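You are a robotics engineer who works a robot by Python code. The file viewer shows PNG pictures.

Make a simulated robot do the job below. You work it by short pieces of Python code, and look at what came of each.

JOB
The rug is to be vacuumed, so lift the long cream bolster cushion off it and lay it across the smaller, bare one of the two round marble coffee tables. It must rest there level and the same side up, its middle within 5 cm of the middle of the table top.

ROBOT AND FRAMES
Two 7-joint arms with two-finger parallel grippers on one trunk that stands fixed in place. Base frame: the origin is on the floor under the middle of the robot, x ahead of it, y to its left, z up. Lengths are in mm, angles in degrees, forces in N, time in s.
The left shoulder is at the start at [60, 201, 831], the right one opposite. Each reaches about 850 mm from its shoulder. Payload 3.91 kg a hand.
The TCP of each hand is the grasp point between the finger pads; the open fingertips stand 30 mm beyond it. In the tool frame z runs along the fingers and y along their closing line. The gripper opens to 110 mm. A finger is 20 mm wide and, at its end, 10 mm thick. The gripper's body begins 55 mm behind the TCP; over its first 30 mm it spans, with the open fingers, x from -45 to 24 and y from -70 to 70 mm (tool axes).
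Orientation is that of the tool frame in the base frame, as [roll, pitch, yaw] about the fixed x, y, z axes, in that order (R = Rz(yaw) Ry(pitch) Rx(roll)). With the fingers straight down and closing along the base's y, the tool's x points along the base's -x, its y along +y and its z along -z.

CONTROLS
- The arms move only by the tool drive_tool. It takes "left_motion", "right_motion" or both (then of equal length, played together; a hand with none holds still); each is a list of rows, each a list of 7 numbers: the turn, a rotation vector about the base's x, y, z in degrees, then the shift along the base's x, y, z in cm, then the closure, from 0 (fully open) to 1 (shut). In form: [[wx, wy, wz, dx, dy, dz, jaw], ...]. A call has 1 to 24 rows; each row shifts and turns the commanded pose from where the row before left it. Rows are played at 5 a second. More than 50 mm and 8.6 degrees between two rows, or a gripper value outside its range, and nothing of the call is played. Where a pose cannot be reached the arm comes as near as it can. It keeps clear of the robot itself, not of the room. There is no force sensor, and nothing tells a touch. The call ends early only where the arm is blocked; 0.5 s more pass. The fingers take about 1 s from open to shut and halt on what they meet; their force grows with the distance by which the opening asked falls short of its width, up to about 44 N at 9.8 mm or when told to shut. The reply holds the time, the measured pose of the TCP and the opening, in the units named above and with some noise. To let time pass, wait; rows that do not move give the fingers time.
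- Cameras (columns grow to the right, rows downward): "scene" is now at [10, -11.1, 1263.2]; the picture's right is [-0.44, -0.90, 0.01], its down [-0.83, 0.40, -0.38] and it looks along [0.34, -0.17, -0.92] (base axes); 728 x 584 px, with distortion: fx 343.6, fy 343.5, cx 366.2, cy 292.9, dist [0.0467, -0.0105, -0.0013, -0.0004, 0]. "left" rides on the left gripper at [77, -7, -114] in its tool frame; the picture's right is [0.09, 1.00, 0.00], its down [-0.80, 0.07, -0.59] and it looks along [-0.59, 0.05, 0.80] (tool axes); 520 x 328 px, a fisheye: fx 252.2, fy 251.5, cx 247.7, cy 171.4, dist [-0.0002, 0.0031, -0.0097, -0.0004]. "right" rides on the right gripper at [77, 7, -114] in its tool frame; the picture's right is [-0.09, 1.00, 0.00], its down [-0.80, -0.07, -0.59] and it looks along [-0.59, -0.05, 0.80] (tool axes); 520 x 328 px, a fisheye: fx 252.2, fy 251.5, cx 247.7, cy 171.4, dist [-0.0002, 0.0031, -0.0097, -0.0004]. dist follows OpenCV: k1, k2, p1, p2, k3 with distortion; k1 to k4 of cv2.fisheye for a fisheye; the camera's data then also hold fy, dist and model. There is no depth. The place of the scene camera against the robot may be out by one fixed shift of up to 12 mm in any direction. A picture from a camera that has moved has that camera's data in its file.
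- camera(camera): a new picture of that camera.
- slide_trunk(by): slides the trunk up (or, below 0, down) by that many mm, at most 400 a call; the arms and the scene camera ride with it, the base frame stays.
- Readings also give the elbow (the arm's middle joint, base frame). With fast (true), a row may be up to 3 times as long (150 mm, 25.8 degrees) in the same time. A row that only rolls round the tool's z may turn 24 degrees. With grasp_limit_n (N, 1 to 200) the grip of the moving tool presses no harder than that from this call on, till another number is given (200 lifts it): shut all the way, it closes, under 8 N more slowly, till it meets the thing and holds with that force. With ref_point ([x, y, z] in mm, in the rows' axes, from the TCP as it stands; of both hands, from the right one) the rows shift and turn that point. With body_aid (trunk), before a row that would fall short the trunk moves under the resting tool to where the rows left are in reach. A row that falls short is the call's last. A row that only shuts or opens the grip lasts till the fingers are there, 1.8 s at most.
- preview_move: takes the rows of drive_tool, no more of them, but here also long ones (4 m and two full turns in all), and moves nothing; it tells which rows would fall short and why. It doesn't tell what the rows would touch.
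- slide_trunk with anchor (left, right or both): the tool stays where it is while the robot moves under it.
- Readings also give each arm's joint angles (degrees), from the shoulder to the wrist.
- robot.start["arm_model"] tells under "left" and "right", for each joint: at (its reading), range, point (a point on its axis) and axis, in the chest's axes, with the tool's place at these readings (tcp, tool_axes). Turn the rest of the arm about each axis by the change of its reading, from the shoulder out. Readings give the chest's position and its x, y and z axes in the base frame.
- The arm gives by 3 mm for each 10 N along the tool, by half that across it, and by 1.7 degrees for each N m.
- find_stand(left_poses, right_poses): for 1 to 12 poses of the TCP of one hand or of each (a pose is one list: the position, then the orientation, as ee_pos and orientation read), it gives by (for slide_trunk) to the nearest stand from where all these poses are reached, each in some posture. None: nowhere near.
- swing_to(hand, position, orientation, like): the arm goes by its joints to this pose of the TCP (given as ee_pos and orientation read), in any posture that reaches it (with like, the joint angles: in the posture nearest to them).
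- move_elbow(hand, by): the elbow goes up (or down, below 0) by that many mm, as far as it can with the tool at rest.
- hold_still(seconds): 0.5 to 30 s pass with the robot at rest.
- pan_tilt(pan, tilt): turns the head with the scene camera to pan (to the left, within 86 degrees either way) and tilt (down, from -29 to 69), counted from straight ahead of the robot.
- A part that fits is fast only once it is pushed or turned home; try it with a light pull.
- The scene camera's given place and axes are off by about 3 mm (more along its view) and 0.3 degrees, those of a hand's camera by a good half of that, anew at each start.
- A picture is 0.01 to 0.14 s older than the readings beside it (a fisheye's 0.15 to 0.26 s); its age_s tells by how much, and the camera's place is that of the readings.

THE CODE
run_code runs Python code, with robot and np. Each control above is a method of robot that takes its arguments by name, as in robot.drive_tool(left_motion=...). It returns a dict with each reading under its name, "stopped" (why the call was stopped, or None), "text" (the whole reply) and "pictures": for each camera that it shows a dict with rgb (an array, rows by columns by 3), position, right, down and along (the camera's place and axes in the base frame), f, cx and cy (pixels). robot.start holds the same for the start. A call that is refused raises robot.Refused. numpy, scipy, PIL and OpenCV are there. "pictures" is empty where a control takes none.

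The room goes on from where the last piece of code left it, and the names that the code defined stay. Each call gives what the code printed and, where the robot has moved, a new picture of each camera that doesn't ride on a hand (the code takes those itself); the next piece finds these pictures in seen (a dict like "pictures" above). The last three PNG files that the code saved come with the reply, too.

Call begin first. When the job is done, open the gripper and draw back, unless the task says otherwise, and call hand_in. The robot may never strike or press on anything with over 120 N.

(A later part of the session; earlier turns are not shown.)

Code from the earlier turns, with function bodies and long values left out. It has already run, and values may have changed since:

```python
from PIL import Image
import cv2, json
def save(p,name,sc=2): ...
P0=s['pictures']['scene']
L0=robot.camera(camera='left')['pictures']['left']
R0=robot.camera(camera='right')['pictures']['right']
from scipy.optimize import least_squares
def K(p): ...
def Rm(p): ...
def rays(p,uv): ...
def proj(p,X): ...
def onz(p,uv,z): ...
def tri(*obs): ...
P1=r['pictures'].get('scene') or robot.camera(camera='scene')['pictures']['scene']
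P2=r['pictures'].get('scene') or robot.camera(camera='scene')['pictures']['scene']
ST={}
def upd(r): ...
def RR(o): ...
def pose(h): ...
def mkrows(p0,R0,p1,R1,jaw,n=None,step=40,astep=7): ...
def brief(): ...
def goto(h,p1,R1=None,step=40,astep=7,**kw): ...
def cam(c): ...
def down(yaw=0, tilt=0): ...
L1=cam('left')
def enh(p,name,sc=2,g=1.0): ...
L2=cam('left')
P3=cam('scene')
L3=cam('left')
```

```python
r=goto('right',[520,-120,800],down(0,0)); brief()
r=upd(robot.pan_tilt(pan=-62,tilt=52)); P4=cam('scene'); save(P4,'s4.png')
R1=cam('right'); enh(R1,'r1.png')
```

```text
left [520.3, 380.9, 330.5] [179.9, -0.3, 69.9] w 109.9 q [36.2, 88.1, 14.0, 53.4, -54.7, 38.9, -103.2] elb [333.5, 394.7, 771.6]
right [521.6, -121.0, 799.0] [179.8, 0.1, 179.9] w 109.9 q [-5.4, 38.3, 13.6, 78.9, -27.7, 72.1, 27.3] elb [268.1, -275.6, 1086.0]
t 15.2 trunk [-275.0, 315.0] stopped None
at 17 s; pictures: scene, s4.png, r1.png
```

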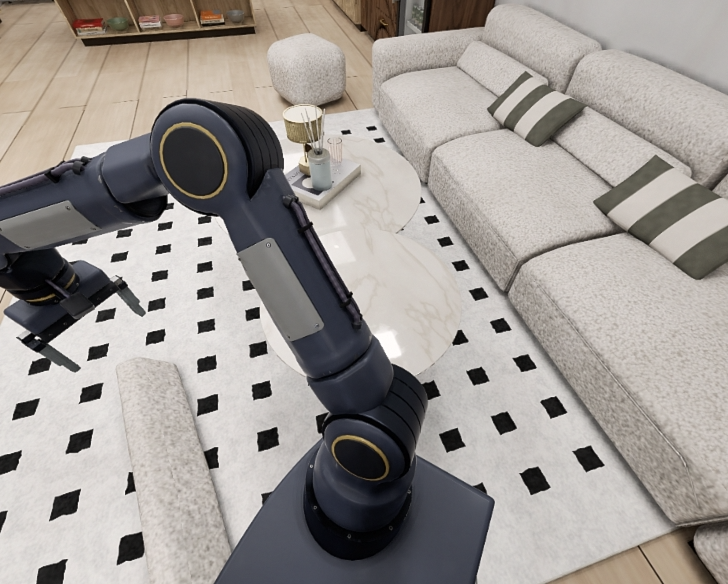

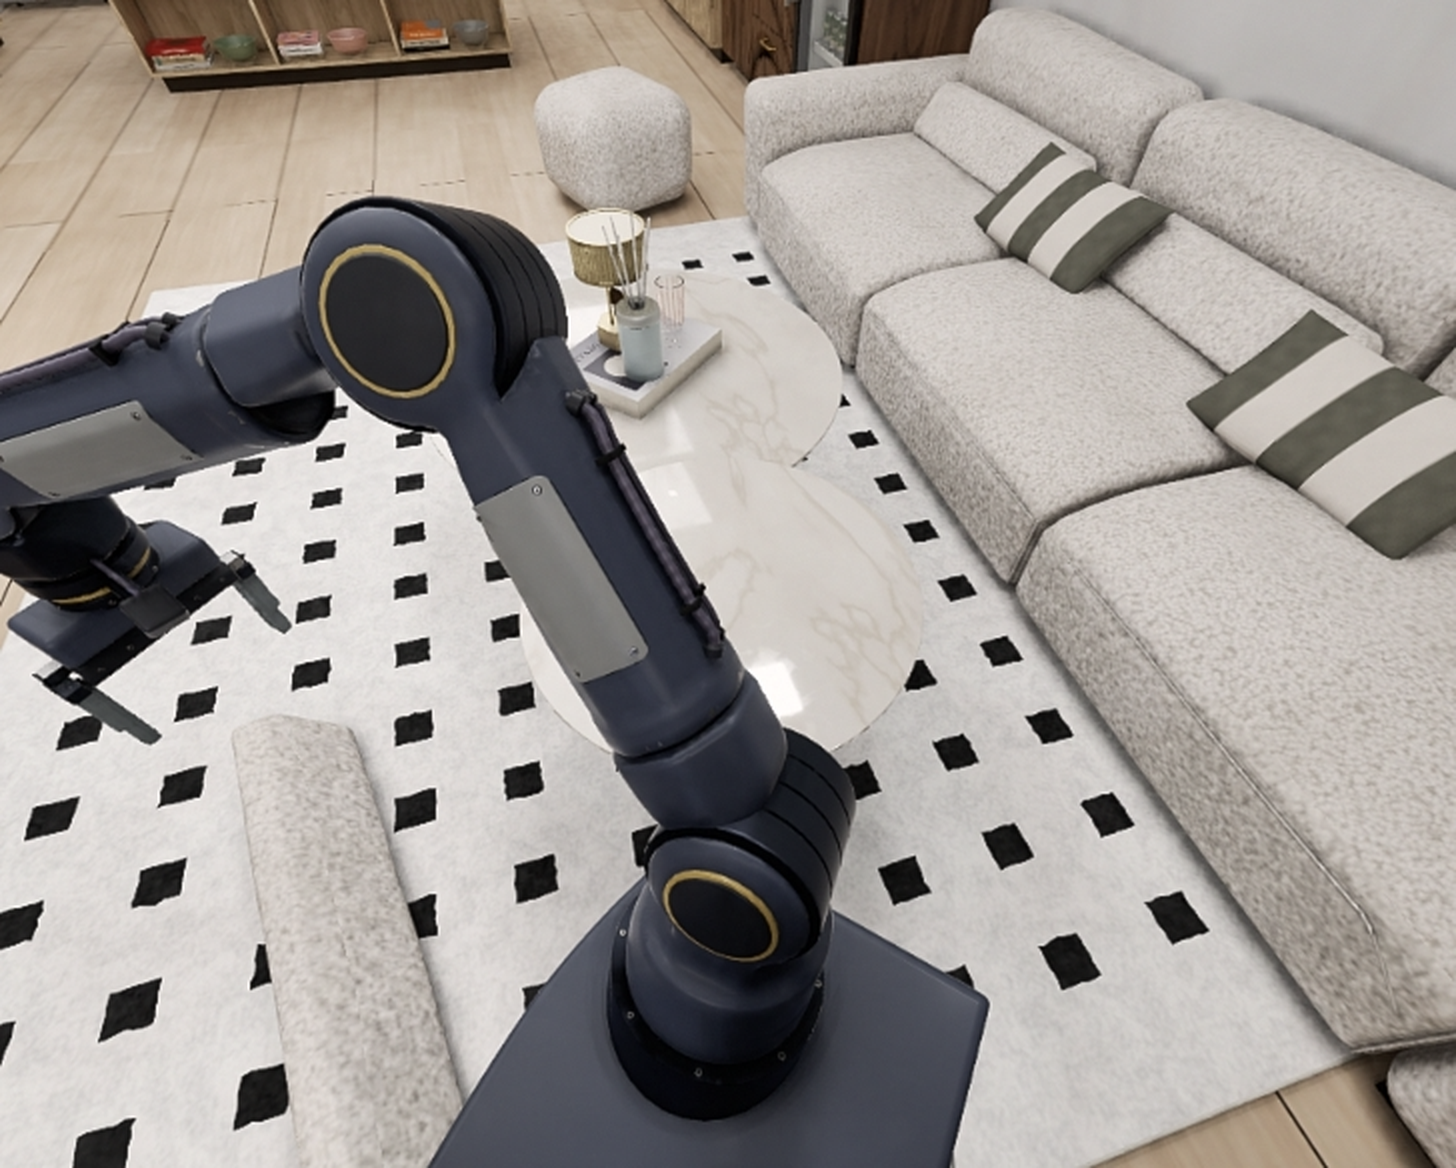

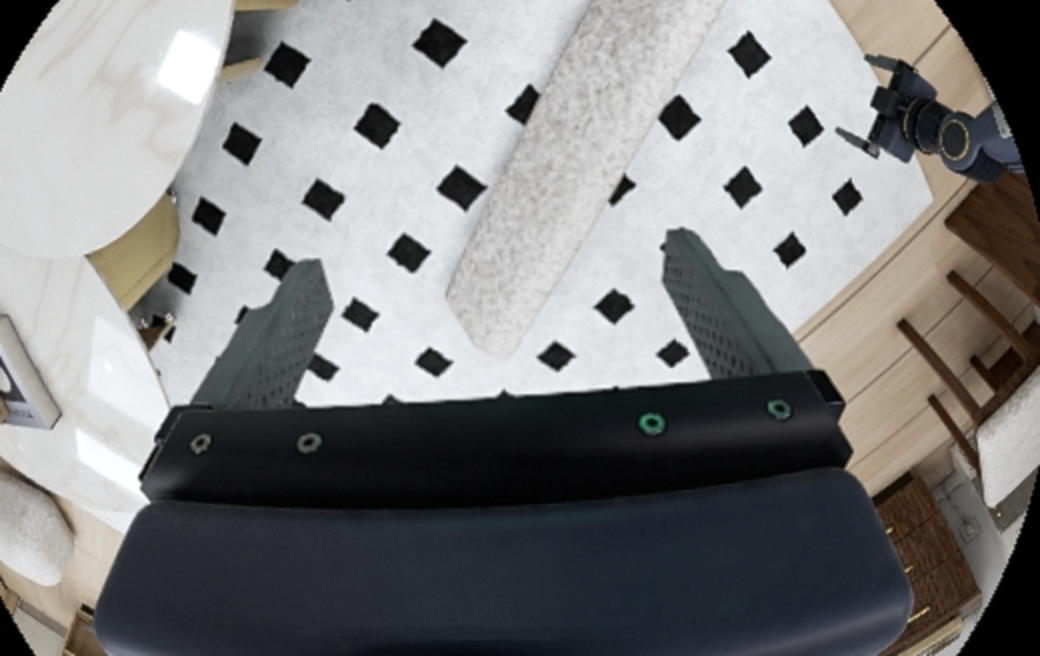

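```python
obsT=[(P0,[(816,425),(830,500),(860,553),(830,350),(870,310),(930,280),(990,270)]),
(P1,[(1003,750),(1010,690),(1040,632),(1100,597),(1160,587),(1020,835),(1055,895)]),
(P2,[(538,650),(545,700),(580,750),(640,790),(560,570)]),
(P3,[(1178,1000),(1185,940),(1215,875),(1270,825),(1340,803),(1400,800)]),
(P4,[(921,620),(905,685),(870,725),(840,748),(905,550),(860,500),(800,470),(522,640),(535,690),(580,735)]),
(R0,[(645,0),(667,100),(668,170),(655,240),(620,305),(565,370)]),
(R1,[(237,10),(222,80),(195,150),(160,205),(110,245),(60,259),(10,250)]),
(L0,[(161,10),(152,90),(130,150),(90,215),(30,257)])]
def px(l,sc=2): return (np.array(l,float)+0.5)/sc-0.5
def resT(x):
    return np.concatenate([np.linalg.norm(onz(p,px(l),x[2])[:,:2]-x[:2],axis=1)-x[3] for p,l in obsT])
f=least_squares(resT,[300,-590,480,290],loss='soft_l1',f_scale=3); TB=f.x; print(TB,resT(TB))
def draw(p,polys,name,sc=2,cols=[(255,0,0),(0,200,0),(0,0,255),(255,0,255)],crop=None):
    a=p['rgb'].astype(float); a=np.clip(a/np.percentile(a,99.5),0,1)*255
    im=cv2.resize(a.astype(np.uint8),None,fx=sc,fy=sc,interpolation=cv2.INTER_CUBIC)
    for i,X in enumerate(polys):
        X=np.array(X,float); ok=((X-p['position'])@Rm(p))[:,2]>0
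        uv=(proj(p,X)+0.5)*sc-0.5
        for u in uv[ok]:
            if np.abs(u).max()<1e4: cv2.circle(im,(int(round(u[0])),int(round(u[1]))),1,cols[i%len(cols)],-1)
    if crop: im=im[crop[1]:crop[3],crop[0]:crop[2]]
    if name: Image.fromarray(im).save(name)
    return im
th=np.linspace(0,2*np.pi,120)
def circ(T): return np.c_[T[0]+T[3]*np.cos(th),T[1]+T[3]*np.sin(th),np.full(len(th),T[2])]
draw(P4,[circ(TB)],'a.png',crop=(400,150,1100,850)); draw(R0,[circ(TB)],'b.png')
```

```text
[ 298.9 -584.3  520.3  283. ] [ -4.2  -4.   -0.9   9.3   6.7   5.8   4.1  -1.5  -2.    2.7   2.    2.1   2.3  -1.6  -5.4  -0.4  -0.9  -0.8  -1.5  -0.2   1.6   1.2   1.    0.    1.9  -3.4
  -0.1  -2.1  -0.9   0.6   2.3   1.9  -4.3   1.4  -2.6   6.5   1.    0.2   0.8  -3.6  -4.6   4.2   3.4   1.1  -2.   -8.2 -11.1  -8.9   5.7   9.4   2.9  -7.1
 -12.1]
at 17 s; pictures: a.png, b.png
```

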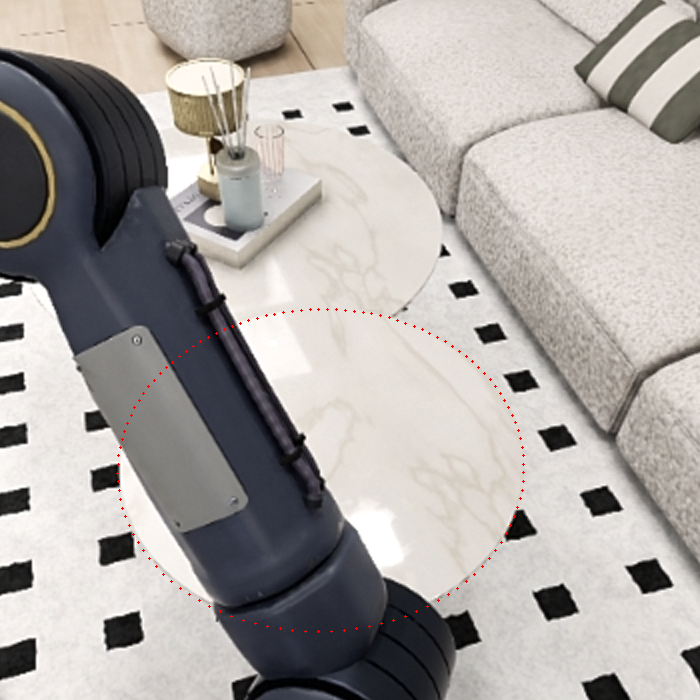

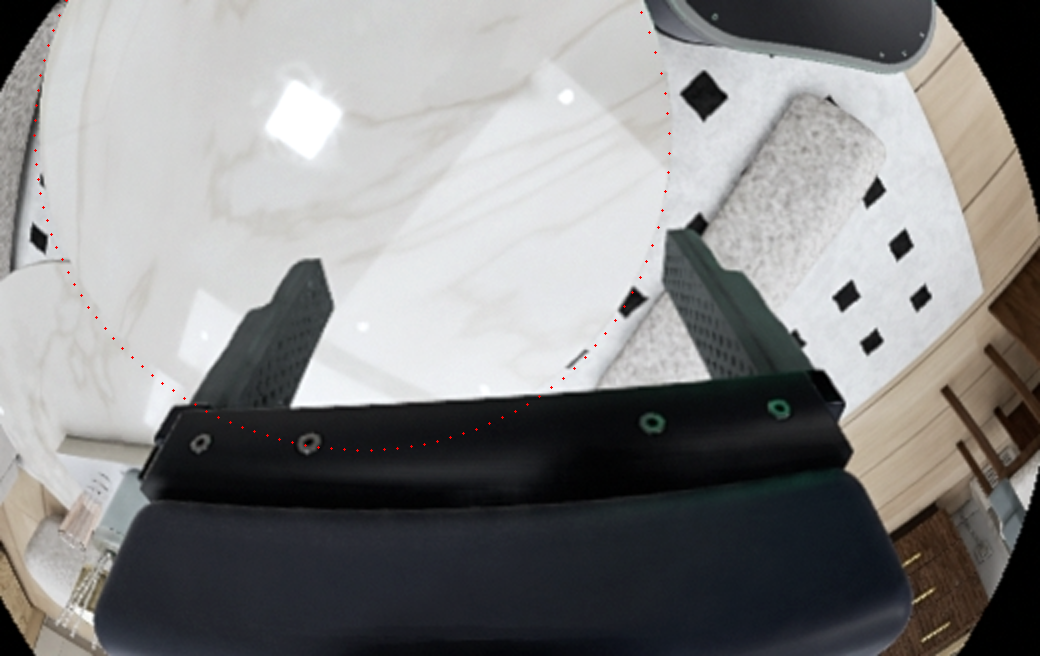

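```python
r=upd(robot.slide_trunk(by=-250,anchor='left')); brief()
r=upd(robot.pan_tilt(pan=5,tilt=55))
print(robot.preview_move(left_motion=mkrows(*pose('left'),[560,400,180],down(-120,35),0,n=4))['text'])
P5=cam('scene'); save(P5,'s5.png')
```

```text
left [519.4, 380.4, 329.6] [179.9, -0.3, 69.9] w 109.9 q [34.6, 53.0, 22.2, 79.9, -49.3, 52.8, -99.7] elb [280.4, 416.5, 720.2]
right [522.2, -120.5, 551.0] [179.8, 0.1, 179.9] w 109.9 q [-5.1, 38.4, 14.6, 79.3, -28.4, 72.1, 28.3] elb [270.3, -273.8, 839.5]
t 21.8 trunk [-25.0, 565.0] stopped None
left hand would fall short: row 4 (row 4: joint 4 at its end (1 is at the shoulder); short by 20.0 mm and 5.0 degrees; no clear posture reaches the last pose from here; it does with the tool turned by [26.0, -15.0, 0.0] degrees about the base axes; with body_aid the robot looks for a place from which the rows are in reach)
at 24 s; pictures: scene, s5.png
```

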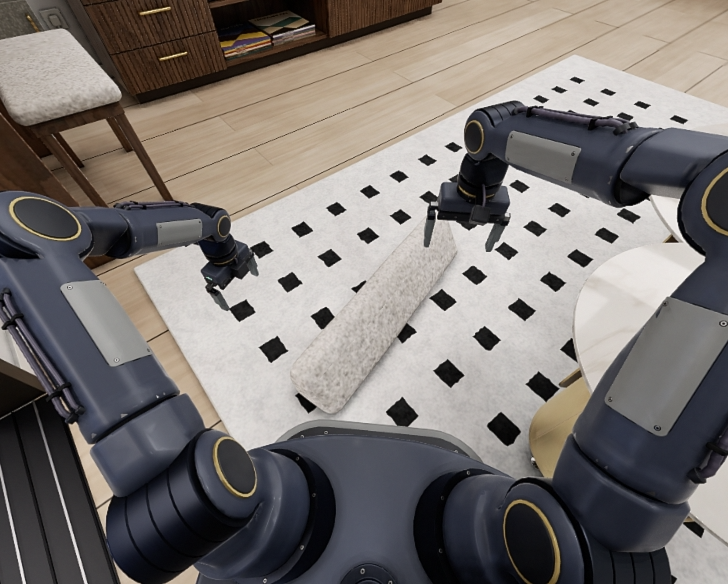

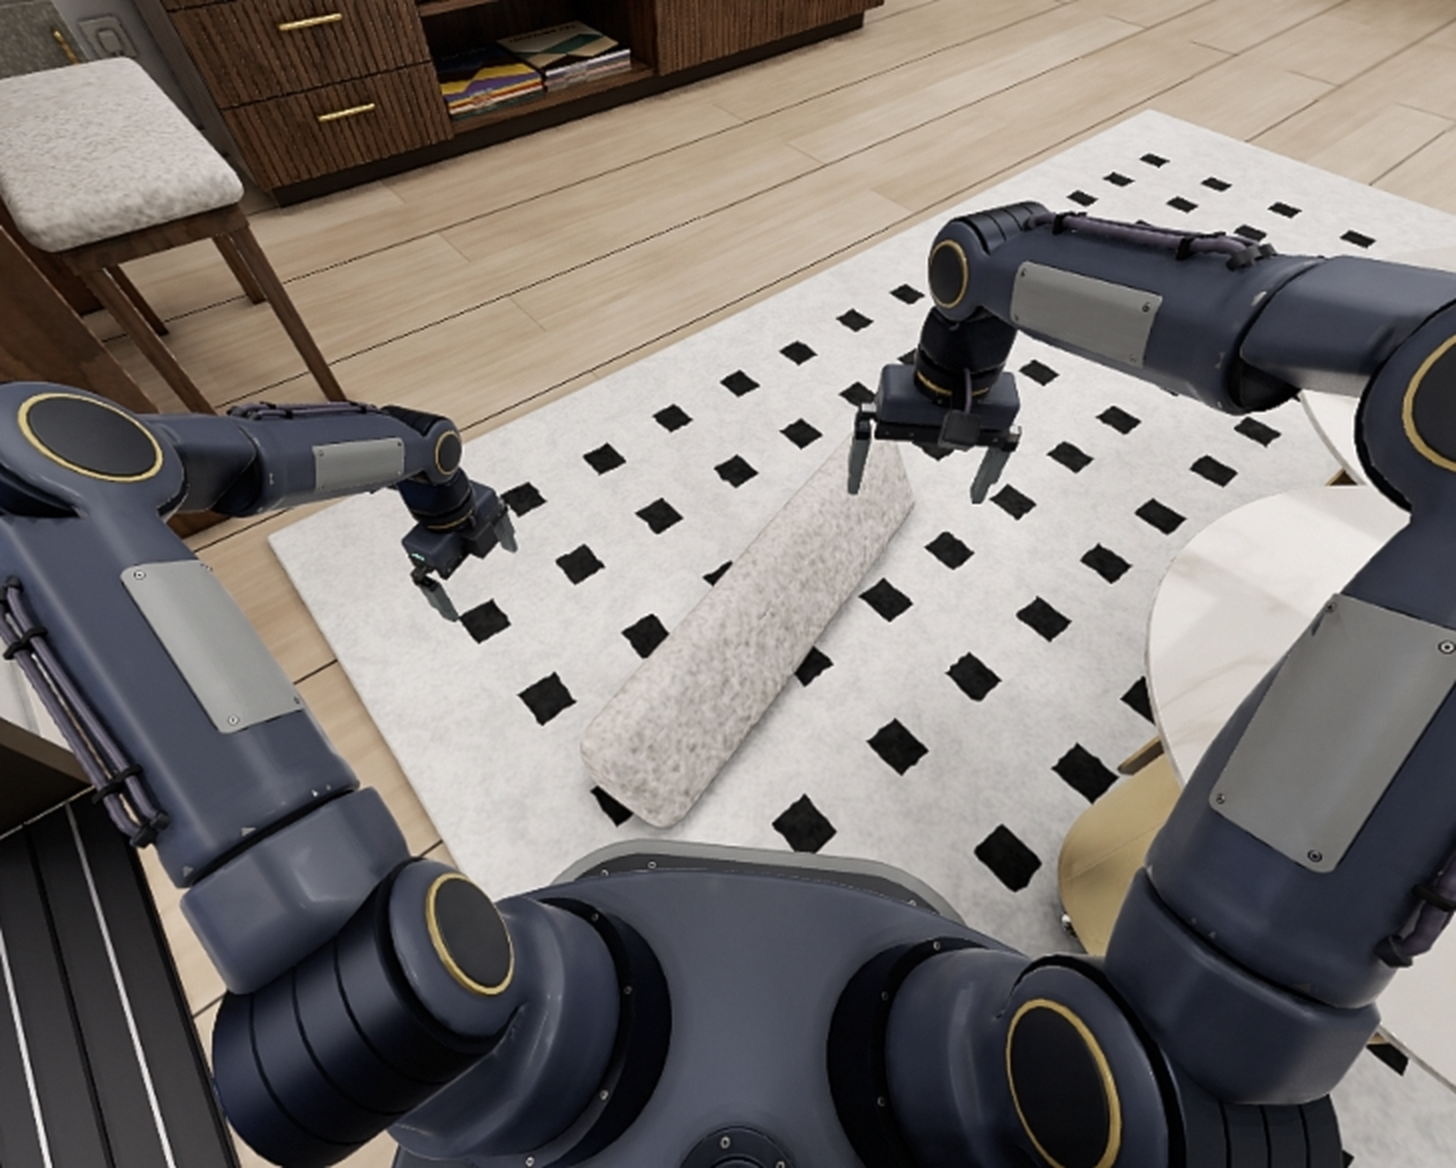

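```python
print(robot.preview_move(left_motion=mkrows(*pose('left'),[380,420,150],down(-85,30),0,n=4))['text'])
r=goto('left',[380,420,150],down(-85,30)); brief()
L4=cam('left'); enh(L4,'l4.png')
```

```text
every row is in reach
left [378.3, 420.3, 149.3] [179.9, 30.2, 95.1] w 109.9 q [68.5, 73.6, 29.8, 75.2, -31.3, 45.4, -118.2] elb [177.9, 518.4, 567.9]
right [522.2, -120.4, 550.7] [179.8, 0.1, 179.9] w 109.9 q [-5.1, 38.5, 14.6, 79.3, -28.4, 72.1, 28.3] elb [269.6, -275.5, 836.6]
t 25.7 trunk [-25.0, 565.0] stopped None
at 26 s; pictures: scene, l4.png
```

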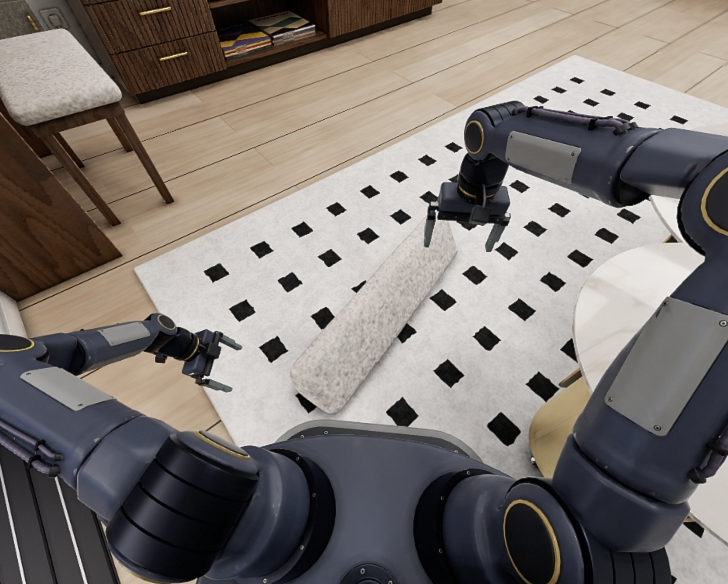

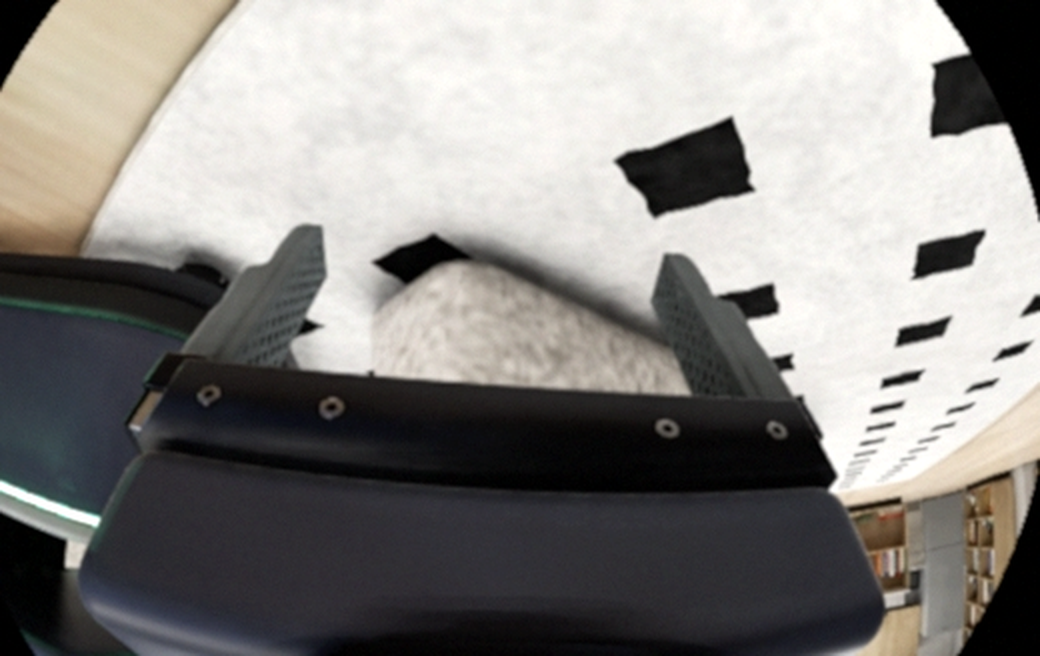

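```python
print(robot.preview_move(left_motion=mkrows(*pose('left'),[390,390,130],down(-80,60),0,n=4))['text'])
r=goto('left',[390,390,130],down(-80,60)); brief()
L5=cam('left'); enh(L5,'l5.png'); print(L5['position'])
```

```text
every row is in reach
left [390.0, 389.9, 129.3] [179.9, 60.1, 99.9] w 109.9 q [73.7, 92.7, 41.2, 51.0, -17.6, 72.5, -133.7] elb [152.5, 497.9, 458.5]
right [522.2, -120.4, 550.7] [179.8, 0.1, 179.9] w 109.9 q [-5.1, 38.5, 14.6, 79.3, -28.4, 72.1, 28.3] elb [269.6, -275.5, 836.6]
t 27.3 trunk [-25.0, 565.0] stopped None
[359.8 524.3 120.5]
at 27 s; pictures: scene, l5.png
```

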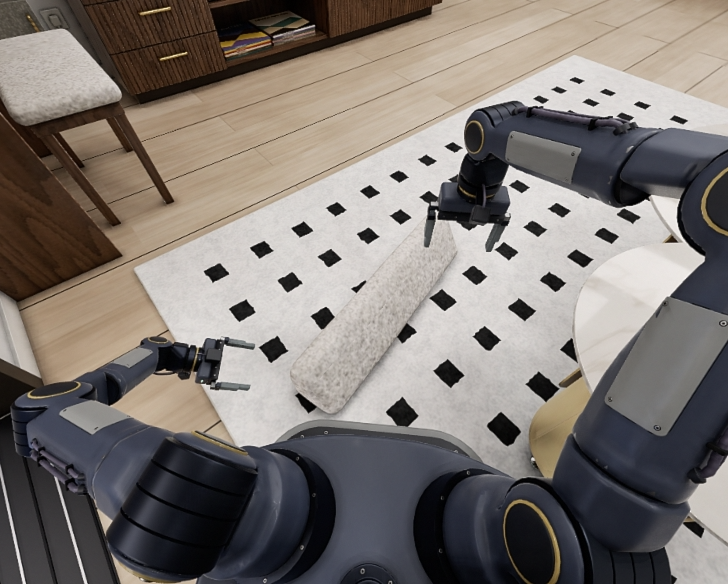

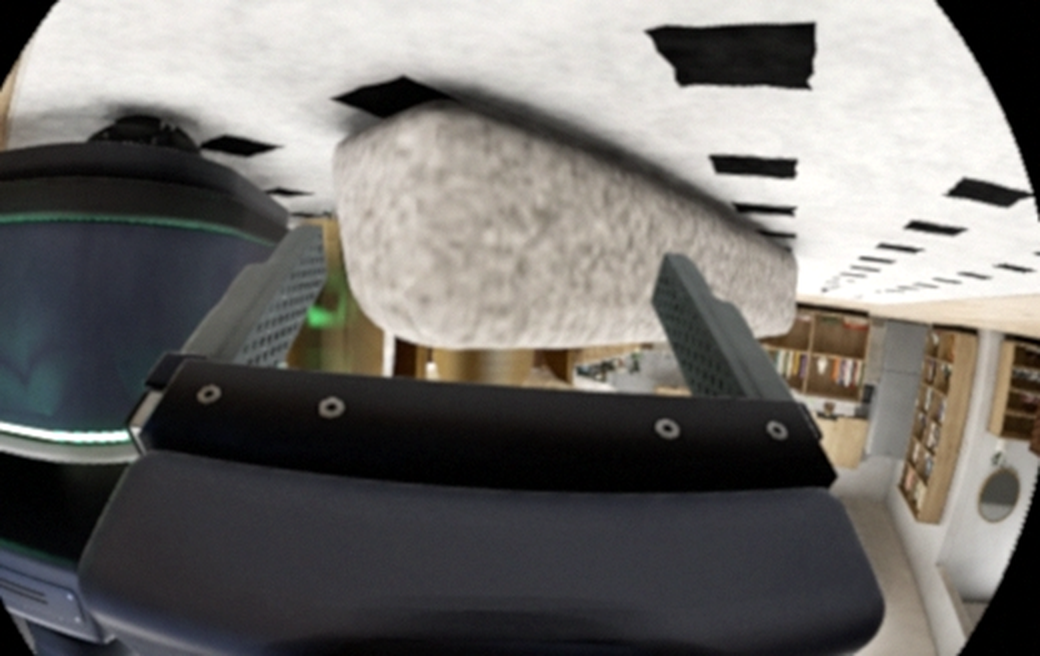

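```python
print(robot.preview_move(right_motion=mkrows(*pose('right'),[480,-130,300],down(50,25),0,n=4))['text'])
r=goto('right',[480,-130,300],down(50,25)); brief()
R2=cam('right'); enh(R2,'r2.png'); print(R2['position'])
r=goto('left',[400,370,260],down(-75,35))
L6=cam('left'); enh(L6,'l6.png'); print(L6['position'])
```

```text
every row is in reach
left [389.9, 389.8, 129.2] [179.9, 60.2, 100.1] w 109.9 q [73.7, 92.4, 41.2, 51.5, -17.6, 72.4, -133.5] elb [154.5, 502.3, 456.7]
right [478.4, -131.3, 300.0] [-180.0, 24.9, -129.9] w 109.9 q [13.1, 54.9, 8.7, 107.8, -59.4, 5.3, -2.9] elb [330.1, -324.7, 741.0]
t 29.5 trunk [-25.0, 565.0] stopped None
[ 396.3 -218.9  370.2]
[361.8 490.2 310.2]
at 31 s; pictures: scene, r2.png, l6.png
```

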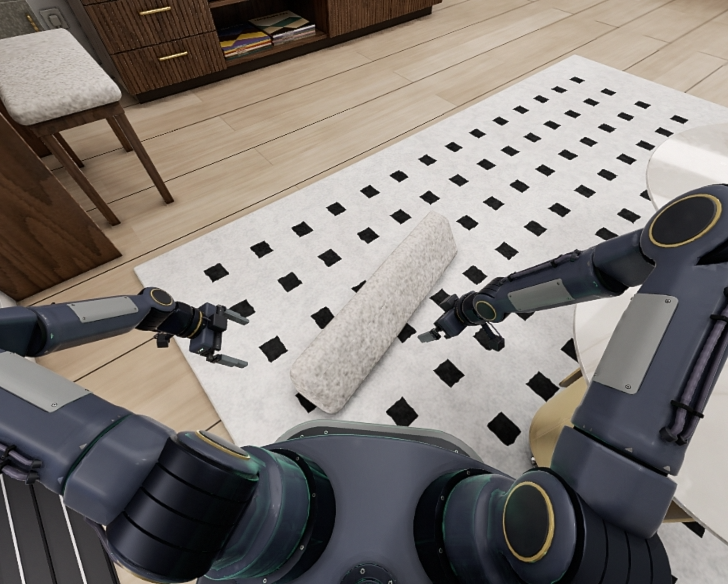

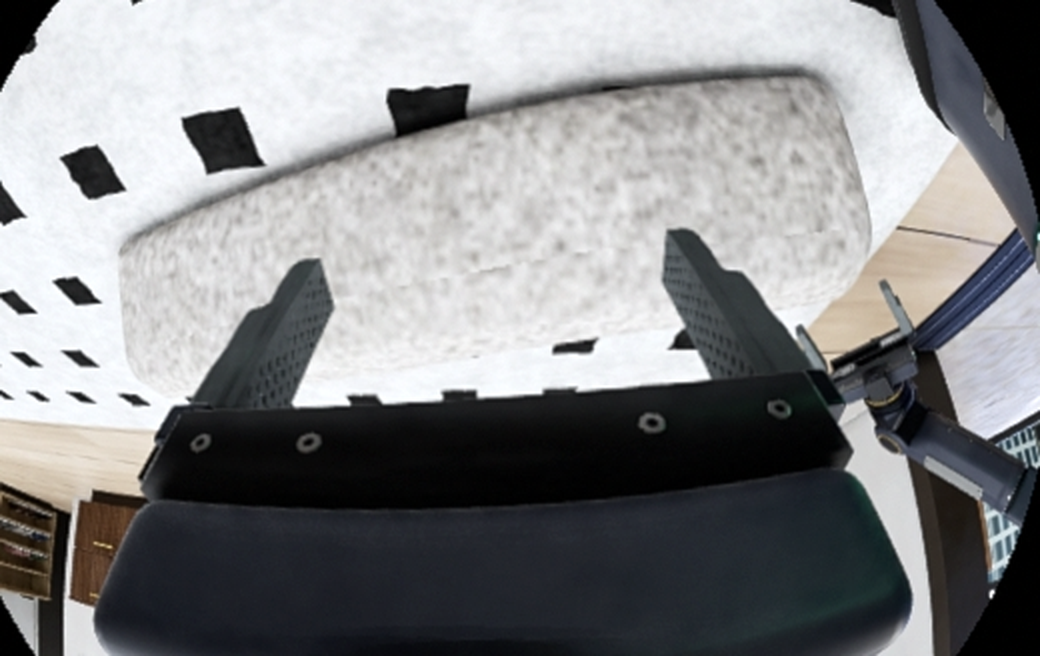

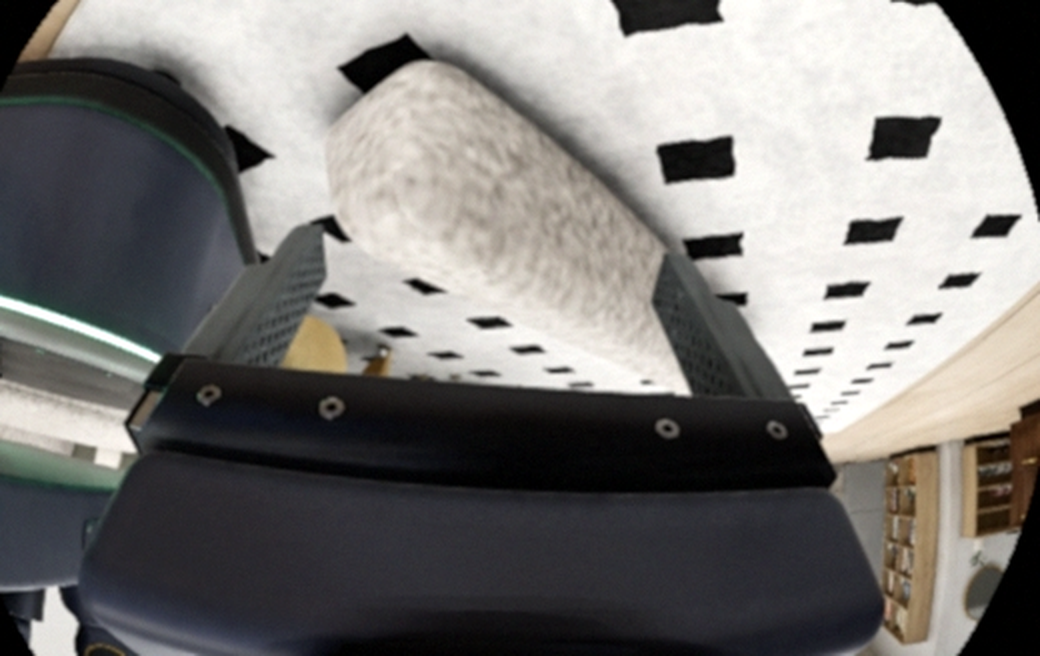

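```python
from PIL import ImageDraw
P6=seen['scene']
sil={
'L1a':(L1,[(414,10),(410,120),(408,210),(410,300),(411,370)]),
'L1b':(L1,[(590,10),(580,120),(566,220),(553,300),(540,380)]),
'L2a':(L2,[(412,150),(408,230),(405,300),(406,370)]),
'L2b':(L2,[(566,150),(560,230),(552,300),(545,380)]),
'L3a':(L3,[(450,282),(550,303),(640,328),(800,378),(880,402)]),
'L4a':(L4,[(520,277),(600,314),(660,342)]),
'L5a':(L5,[(500,122),(600,160),(700,205),(770,238)]),
'L5b':(L5,[(480,348),(560,348),(650,343),(770,337)]),
'L6a':(L6,[(490,92),(560,148),(620,202),(660,243)]),
'L6b':(L6,[(400,268),(480,305),(560,340),(640,372)]),
'R2a':(R2,[(170,219),(280,178),(400,137),(470,118),(620,89),(740,78)]),
'R2b':(R2,[(330,381),(450,360),(570,340),(670,328),(790,312)]),
'R1a':(R1,[(587,5),(540,88),(520,130),(483,205),(455,270)]),
'R1b':(R1,[(722,5),(660,105),(610,195),(560,275),(525,330)]),
'P5a':(P5,[(610,700),(660,640),(725,570),(790,497),(830,455)]),
'P5b':(P5,[(700,795),(750,733),(800,667),(865,585),(905,527)]),
'R0a':(R0,[(770,130),(705,222),(647,303),(605,375)]),
'R0b':(R0,[(868,195),(830,250),(785,315)]),
}
# axis direction: each silhouette line spans a plane containing the axis
N=[]
for k,(p,l) in sil.items():
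    d=rays(p,px(l)); n=np.linalg.svd(d)[2][-1]; N.append(n)
    print(k,round(np.degrees(np.arctan2(-n[0],n[1]))%180-180,1),np.round(n,2).tolist())
ax=np.linalg.svd(np.array(N))[2][-1]; ax*=np.sign(ax[0]); print(ax.tolist(),np.degrees(np.arctan2(ax[1],ax[0])))
yaw=np.arctan2(ax[1],ax[0]); A=np.array([np.cos(yaw),np.sin(yaw),0]); B=np.array([-np.sin(yaw),np.cos(yaw),0])
O=np.array([690,0,0.])
def plot(sil,name):
    S=4; im=Image.new('RGB',(1200,1000),'white'); D=ImageDraw.Draw(im)
    T=lambda b,z:(600-b*S,950-z*S)
    for g in range(-140,141,20): D.line([T(g,-10),T(g,240)],fill=(225,225,225)); D.text(T(g,-2),str(g),fill='black')
    for g in range(0,241,20): D.line([T(150,g),T(-150,g)],fill=(225,225,225)); D.text(T(149,g),str(g),fill='black')
    for k,(p,l) in sil.items():
        c={'L':'red','R':'green','P':'blue'}[k[0]]
        d=rays(p,px(l)); o=np.array([(p['position']-O)@B,p['position'][2]])
        for v in d:
            v=np.array([v@B,v[2]]); v/=np.linalg.norm(v)
            D.line([T(*o),T(*(o+2000*v))],fill=c)
    im.save(name)
plot(sil,'a.png')
```

```text
L1a -30.3 [0.5, 0.85, -0.15]
L1b -29.7 [-0.49, -0.86, -0.17]
L2a -30.5 [0.5, 0.85, -0.14]
L2b -29.6 [0.49, 0.86, 0.16]
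L3a -32.0 [-0.46, -0.74, 0.49]
L4a -27.9 [0.29, 0.54, -0.79]
L5a -28.1 [0.19, 0.36, -0.92]
L5b -30.0 [-0.08, -0.14, -0.99]
L6a -28.3 [-0.39, -0.73, 0.56]
L6b -25.8 [0.22, 0.45, -0.87]
R2a -30.2 [0.41, 0.71, 0.57]
R2b -30.5 [0.24, 0.4, 0.88]
R1a -29.4 [-0.49, -0.86, -0.13]
R1b -30.2 [-0.47, -0.81, -0.34]
P5a -30.3 [-0.46, -0.79, -0.4]
P5b -31.1 [0.5, 0.84, 0.22]
R0a -29.5 [0.42, 0.75, 0.51]
R0b -27.8 [0.34, 0.64, 0.69]
[0.8677842569267625, -0.4968791674028703, -0.007847065126356328] -29.79475134380623
at 31 s; pictures: a.png
```

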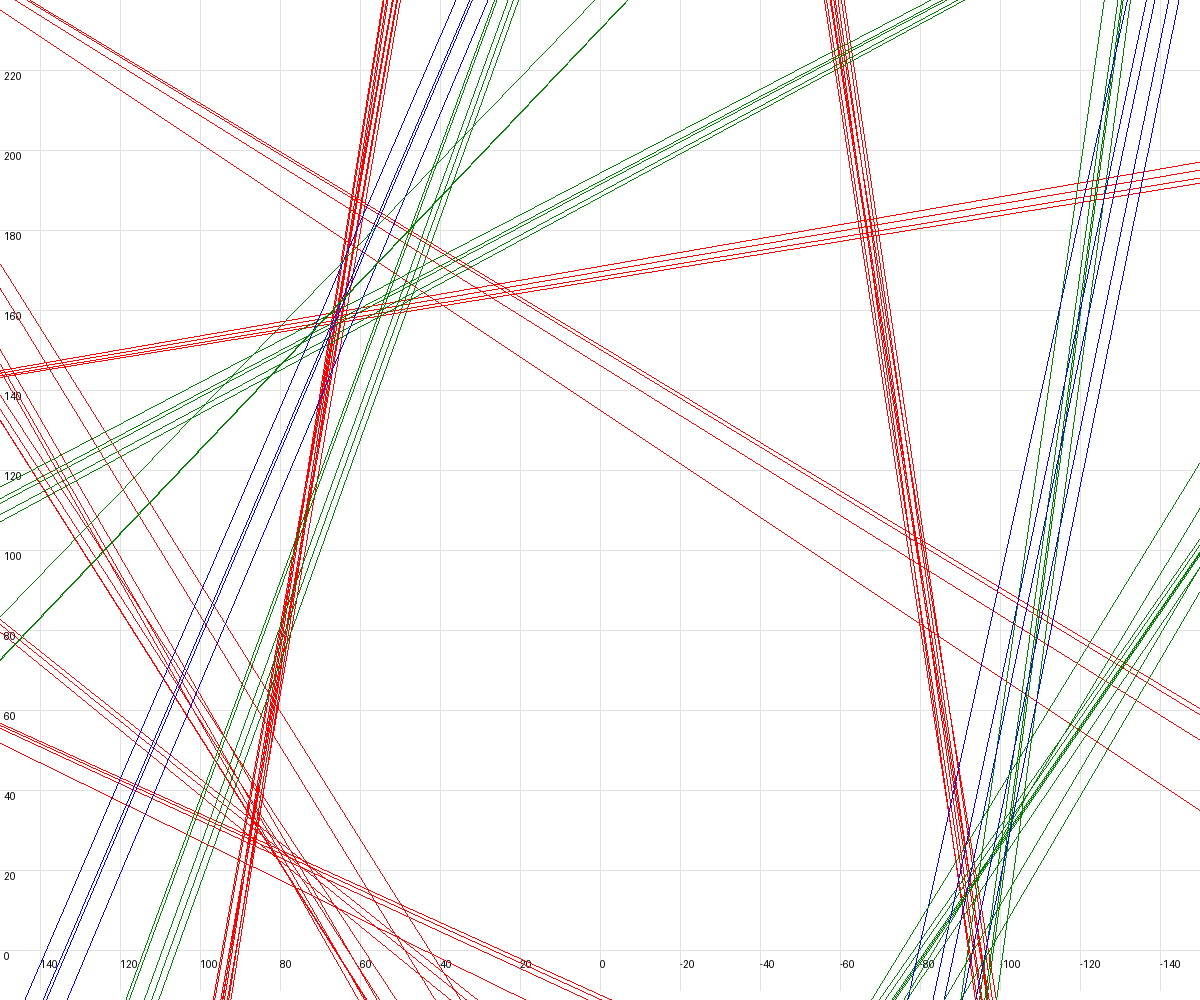

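```python
def W(a,b,z): return O+A*a+B*b+np.array([0,0,z])
YAW=np.degrees(yaw)
goto('right',[500,-130,420],down(30,10))
VL=[]
goto('left',W(-230,200,330),down(YAW,0))
for b in (200,130,70,10,-50):
    goto('left',W(-230,b,290),down(YAW,-5)); robot.hold_still(seconds=0.5); VL.append(cam('left')); print(ST['left_ee_pos'],ST['stopped'])
enh(VL[0],'l7.png');enh(VL[2],'l8.png');enh(VL[4],'l9.png'); brief()
```

```text
[590.9, 286.5, 288.9] None
[552.0, 228.1, 289.2] None
[526.3, 177.4, 290.4] None
[494.5, 121.7, 290.7] None
[466.3, 69.1, 292.4] None
left [466.3, 69.1, 292.4] [-179.9, -5.0, 150.1] w 109.9 q [-18.6, 65.5, -6.6, 89.4, -23.9, 39.3, 6.8] elb [348.8, 157.3, 741.4]
right [499.9, -128.8, 419.2] [179.8, 10.0, -149.8] w 109.9 q [3.9, 42.5, 15.4, 99.6, -41.2, 40.1, 7.8] elb [288.4, -303.6, 808.6]
t 41.2 trunk [-25.0, 565.0] stopped None
at 42 s; pictures: scene, l7.png, l8.png, l9.png
```

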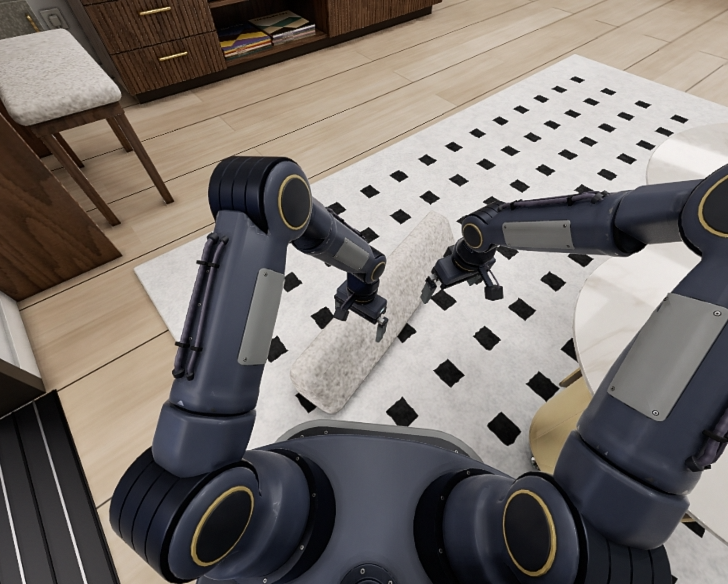

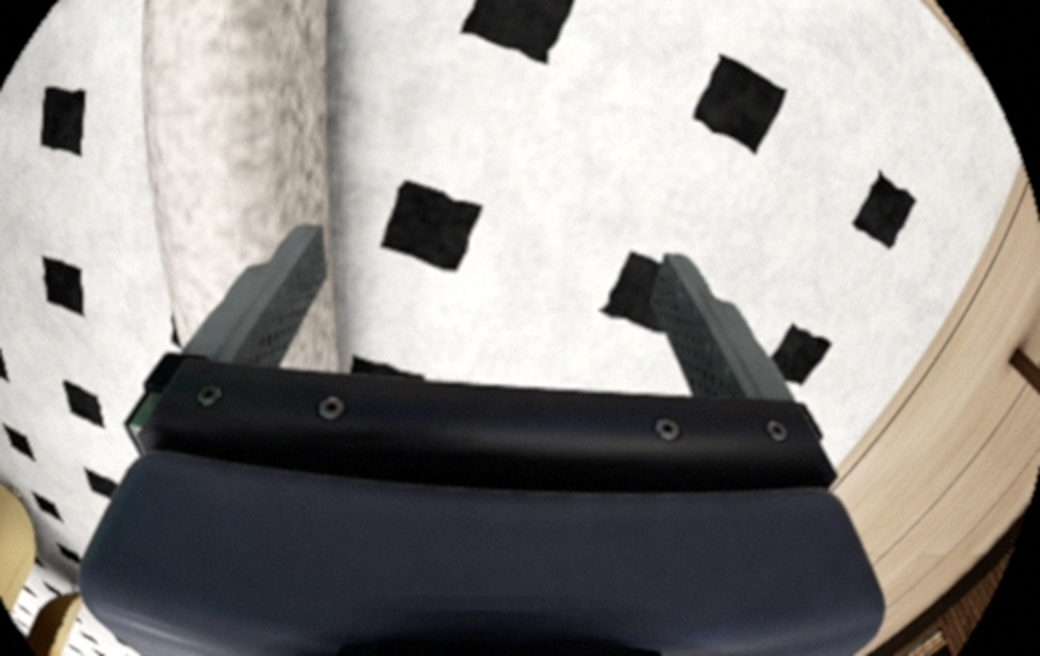

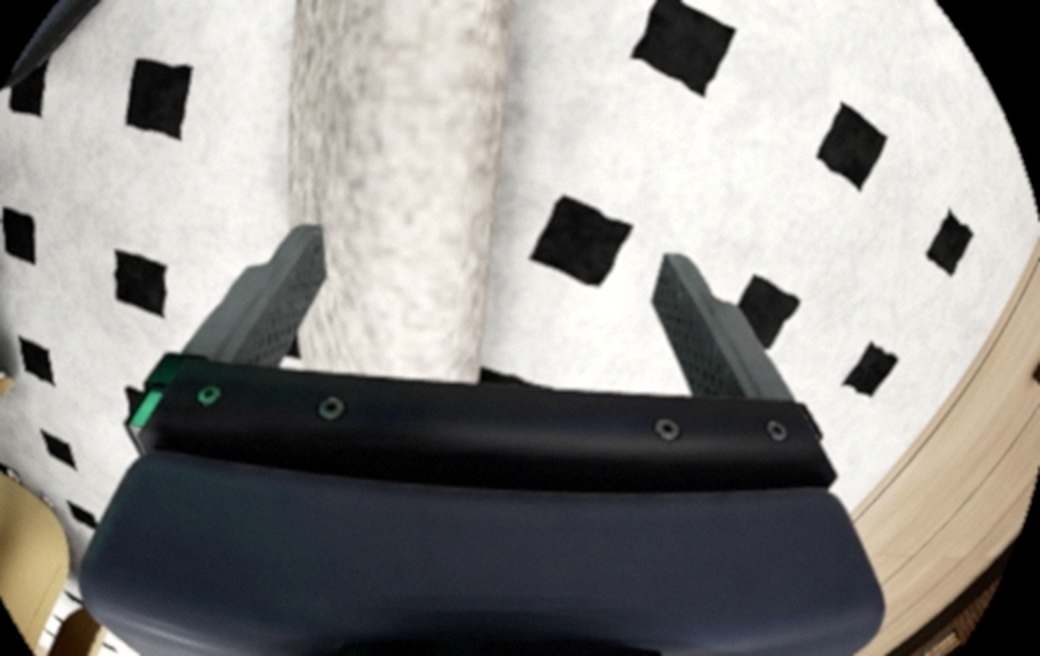

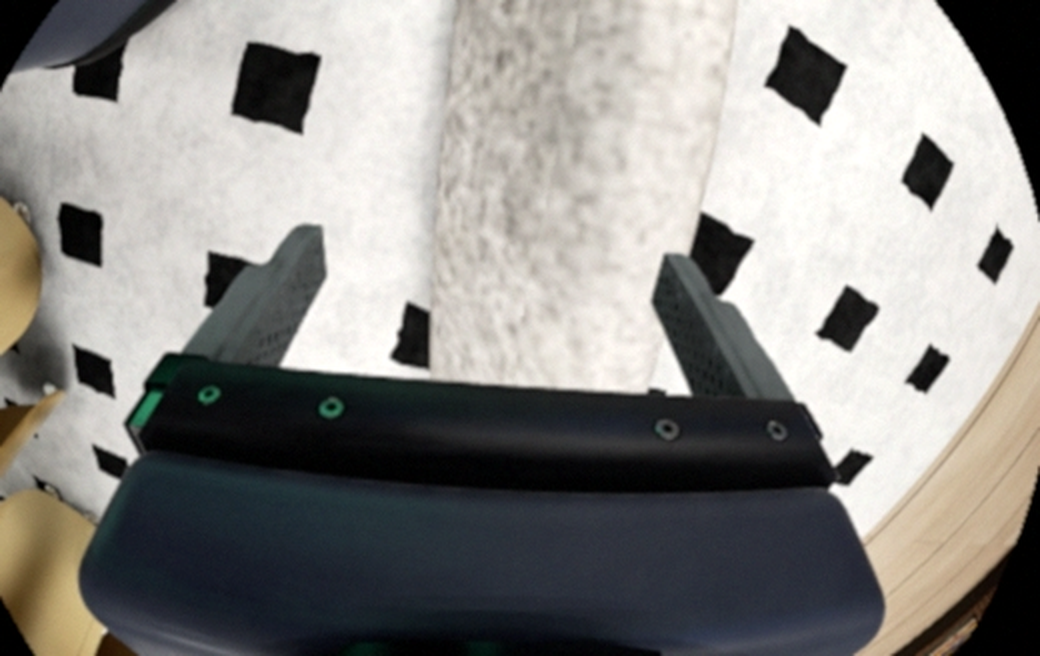

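```python
from scipy.ndimage import map_coordinates, gaussian_filter
def hp(p):
    g=p['rgb'].astype(float).mean(2); return gaussian_filter(g,0.6)-gaussian_filter(g,4)
bs=np.arange(-110,111,1.5); zs=np.arange(-10,200,1.5); As=np.arange(-330,-160,1.5)
def vol(p):
    X=O+As[None,None,:,None]*A+bs[:,None,None,None]*B+zs[None,:,None,None]*np.array([0,0,1.])
    uv=proj(p,X.reshape(-1,3)); v=map_coordinates(hp(p),[uv[:,1],uv[:,0]],order=1).reshape(X.shape[:3])
    v-=v.mean(2,keepdims=True); v/=np.linalg.norm(v,axis=2,keepdims=True)+1e-6; return v
V=[vol(p) for p in VL]
C=[gaussian_filter((V[i]*V[i+1]).sum(2),1.0) for i in range(4)]
Cm=np.mean([np.clip(c,0,1)**2 for c in C],0)
img=np.clip(Cm/Cm.max(),0,1).T[::-1,::-1]
im=Image.fromarray((img*255).astype(np.uint8)).resize((len(bs)*6,len(zs)*6),Image.BICUBIC).convert('RGB'); D=ImageDraw.Draw(im)
T=lambda b,z:((bs[-1]-b)*4+3,(zs[-1]-z)*4+3)
for g in range(-100,101,20): D.line([T(g,-10),T(g,200)],fill=(60,60,120)); D.text(T(g,-2),str(g),fill='yellow')
for g in range(0,200,20): D.line([T(110,g),T(-110,g)],fill=(60,60,120)); D.text(T(109,g),str(g),fill='yellow')
im.save('a.png')
for i in range(0,len(bs),4): print(bs[i],zs[Cm[i].argmax()],round(Cm[i].max(),2))
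```

```text
-110.0 23.0 0.41
-104.0 6.5 0.33
-98.0 15.5 0.25
-92.0 26.0 0.12
-86.0 36.5 0.22
-80.0 50.0 0.25
-74.0 56.0 0.27
-68.0 71.0 0.25
-62.0 80.0 0.23
-56.0 81.5 0.3
-50.0 92.0 0.26
-44.0 101.0 0.22
-38.0 108.5 0.25
-32.0 116.0 0.26
-26.0 123.5 0.28
-20.0 131.0 0.39
-14.0 138.5 0.5
-8.0 144.5 0.55
-2.0 150.5 0.56
4.0 155.0 0.5
10.0 158.0 0.53
16.0 161.0 0.54
22.0 162.5 0.47
28.0 162.5 0.46
34.0 159.5 0.39
40.0 162.5 0.25
46.0 159.5 0.3
52.0 162.5 0.56
58.0 161.0 0.36
64.0 150.5 0.45
70.0 137.0 0.23
76.0 2.0 0.17
82.0 -4.0 0.28
88.0 3.5 0.37
94.0 6.5 0.39
100.0 5.0 0.36
106.0 14.0 0.7
at 42 s; pictures: a.png
```

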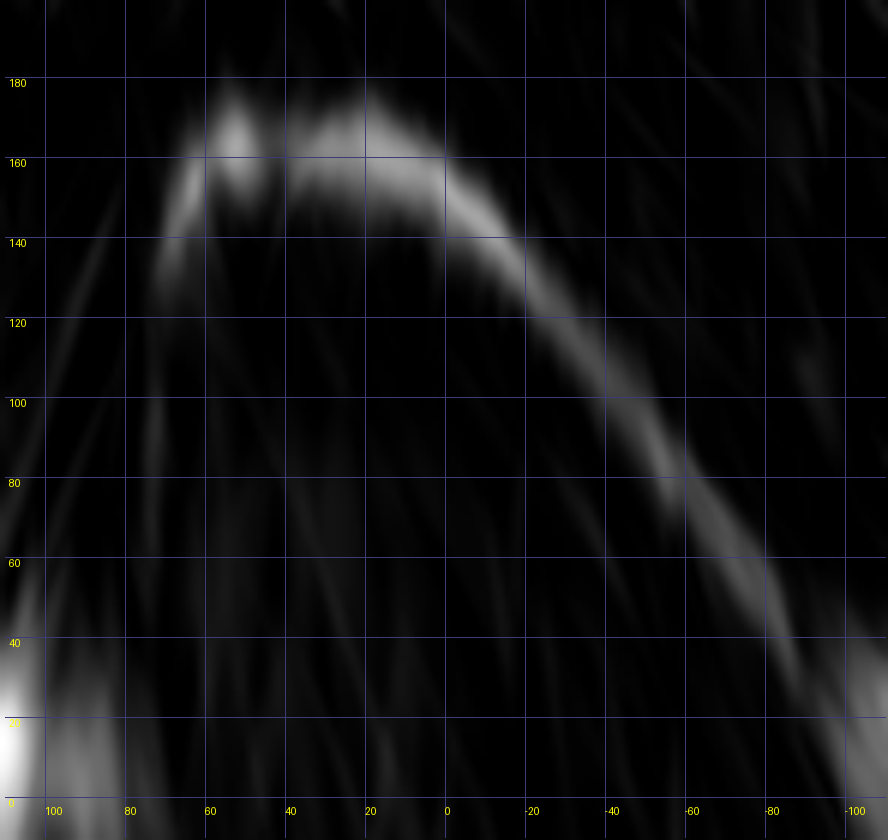

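```python
prof=np.array([(70,12),(82,20),(85,35),(80,72),(75,110),(70,135),(64,150),(55,160),(40,162),(20,162),(10,158),(0,152),(-20,131),(-40,105),(-60,80),(-80,50),(-90,28),(-88,18),(-75,12),(70,12)],float)
def dens(P,n=4):
    return np.concatenate([np.linspace(P[i],P[i+1],n,endpoint=False) for i in range(len(P)-1)])
pd=dens(prof,3)
def ring(a): return np.array([W(a,b,z) for b,z in pd])
# centroid
x,y=prof[:,0],prof[:,1]; cr=x[:-1]*y[1:]-x[1:]*y[:-1]; Ar=cr.sum()/2; print('area',Ar,'centroid',((x[:-1]+x[1:])*cr).sum()/6/Ar,((y[:-1]+y[1:])*cr).sum()/6/Ar)
rs=[ring(-430),ring(335)]
ims=[draw(p,rs,None,sc=2) for p in (R1,R2,L5,L2)]
Image.fromarray(np.vstack([np.hstack(ims[:2]),np.hstack(ims[2:])])).save('a.png')
draw(P6,rs,'b.png',sc=4,crop=(1050,750,1950,1750))
```

```text
area 18864.5 centroid 9.334048963220157 74.33566575666818
at 42 s; pictures: b.png
```

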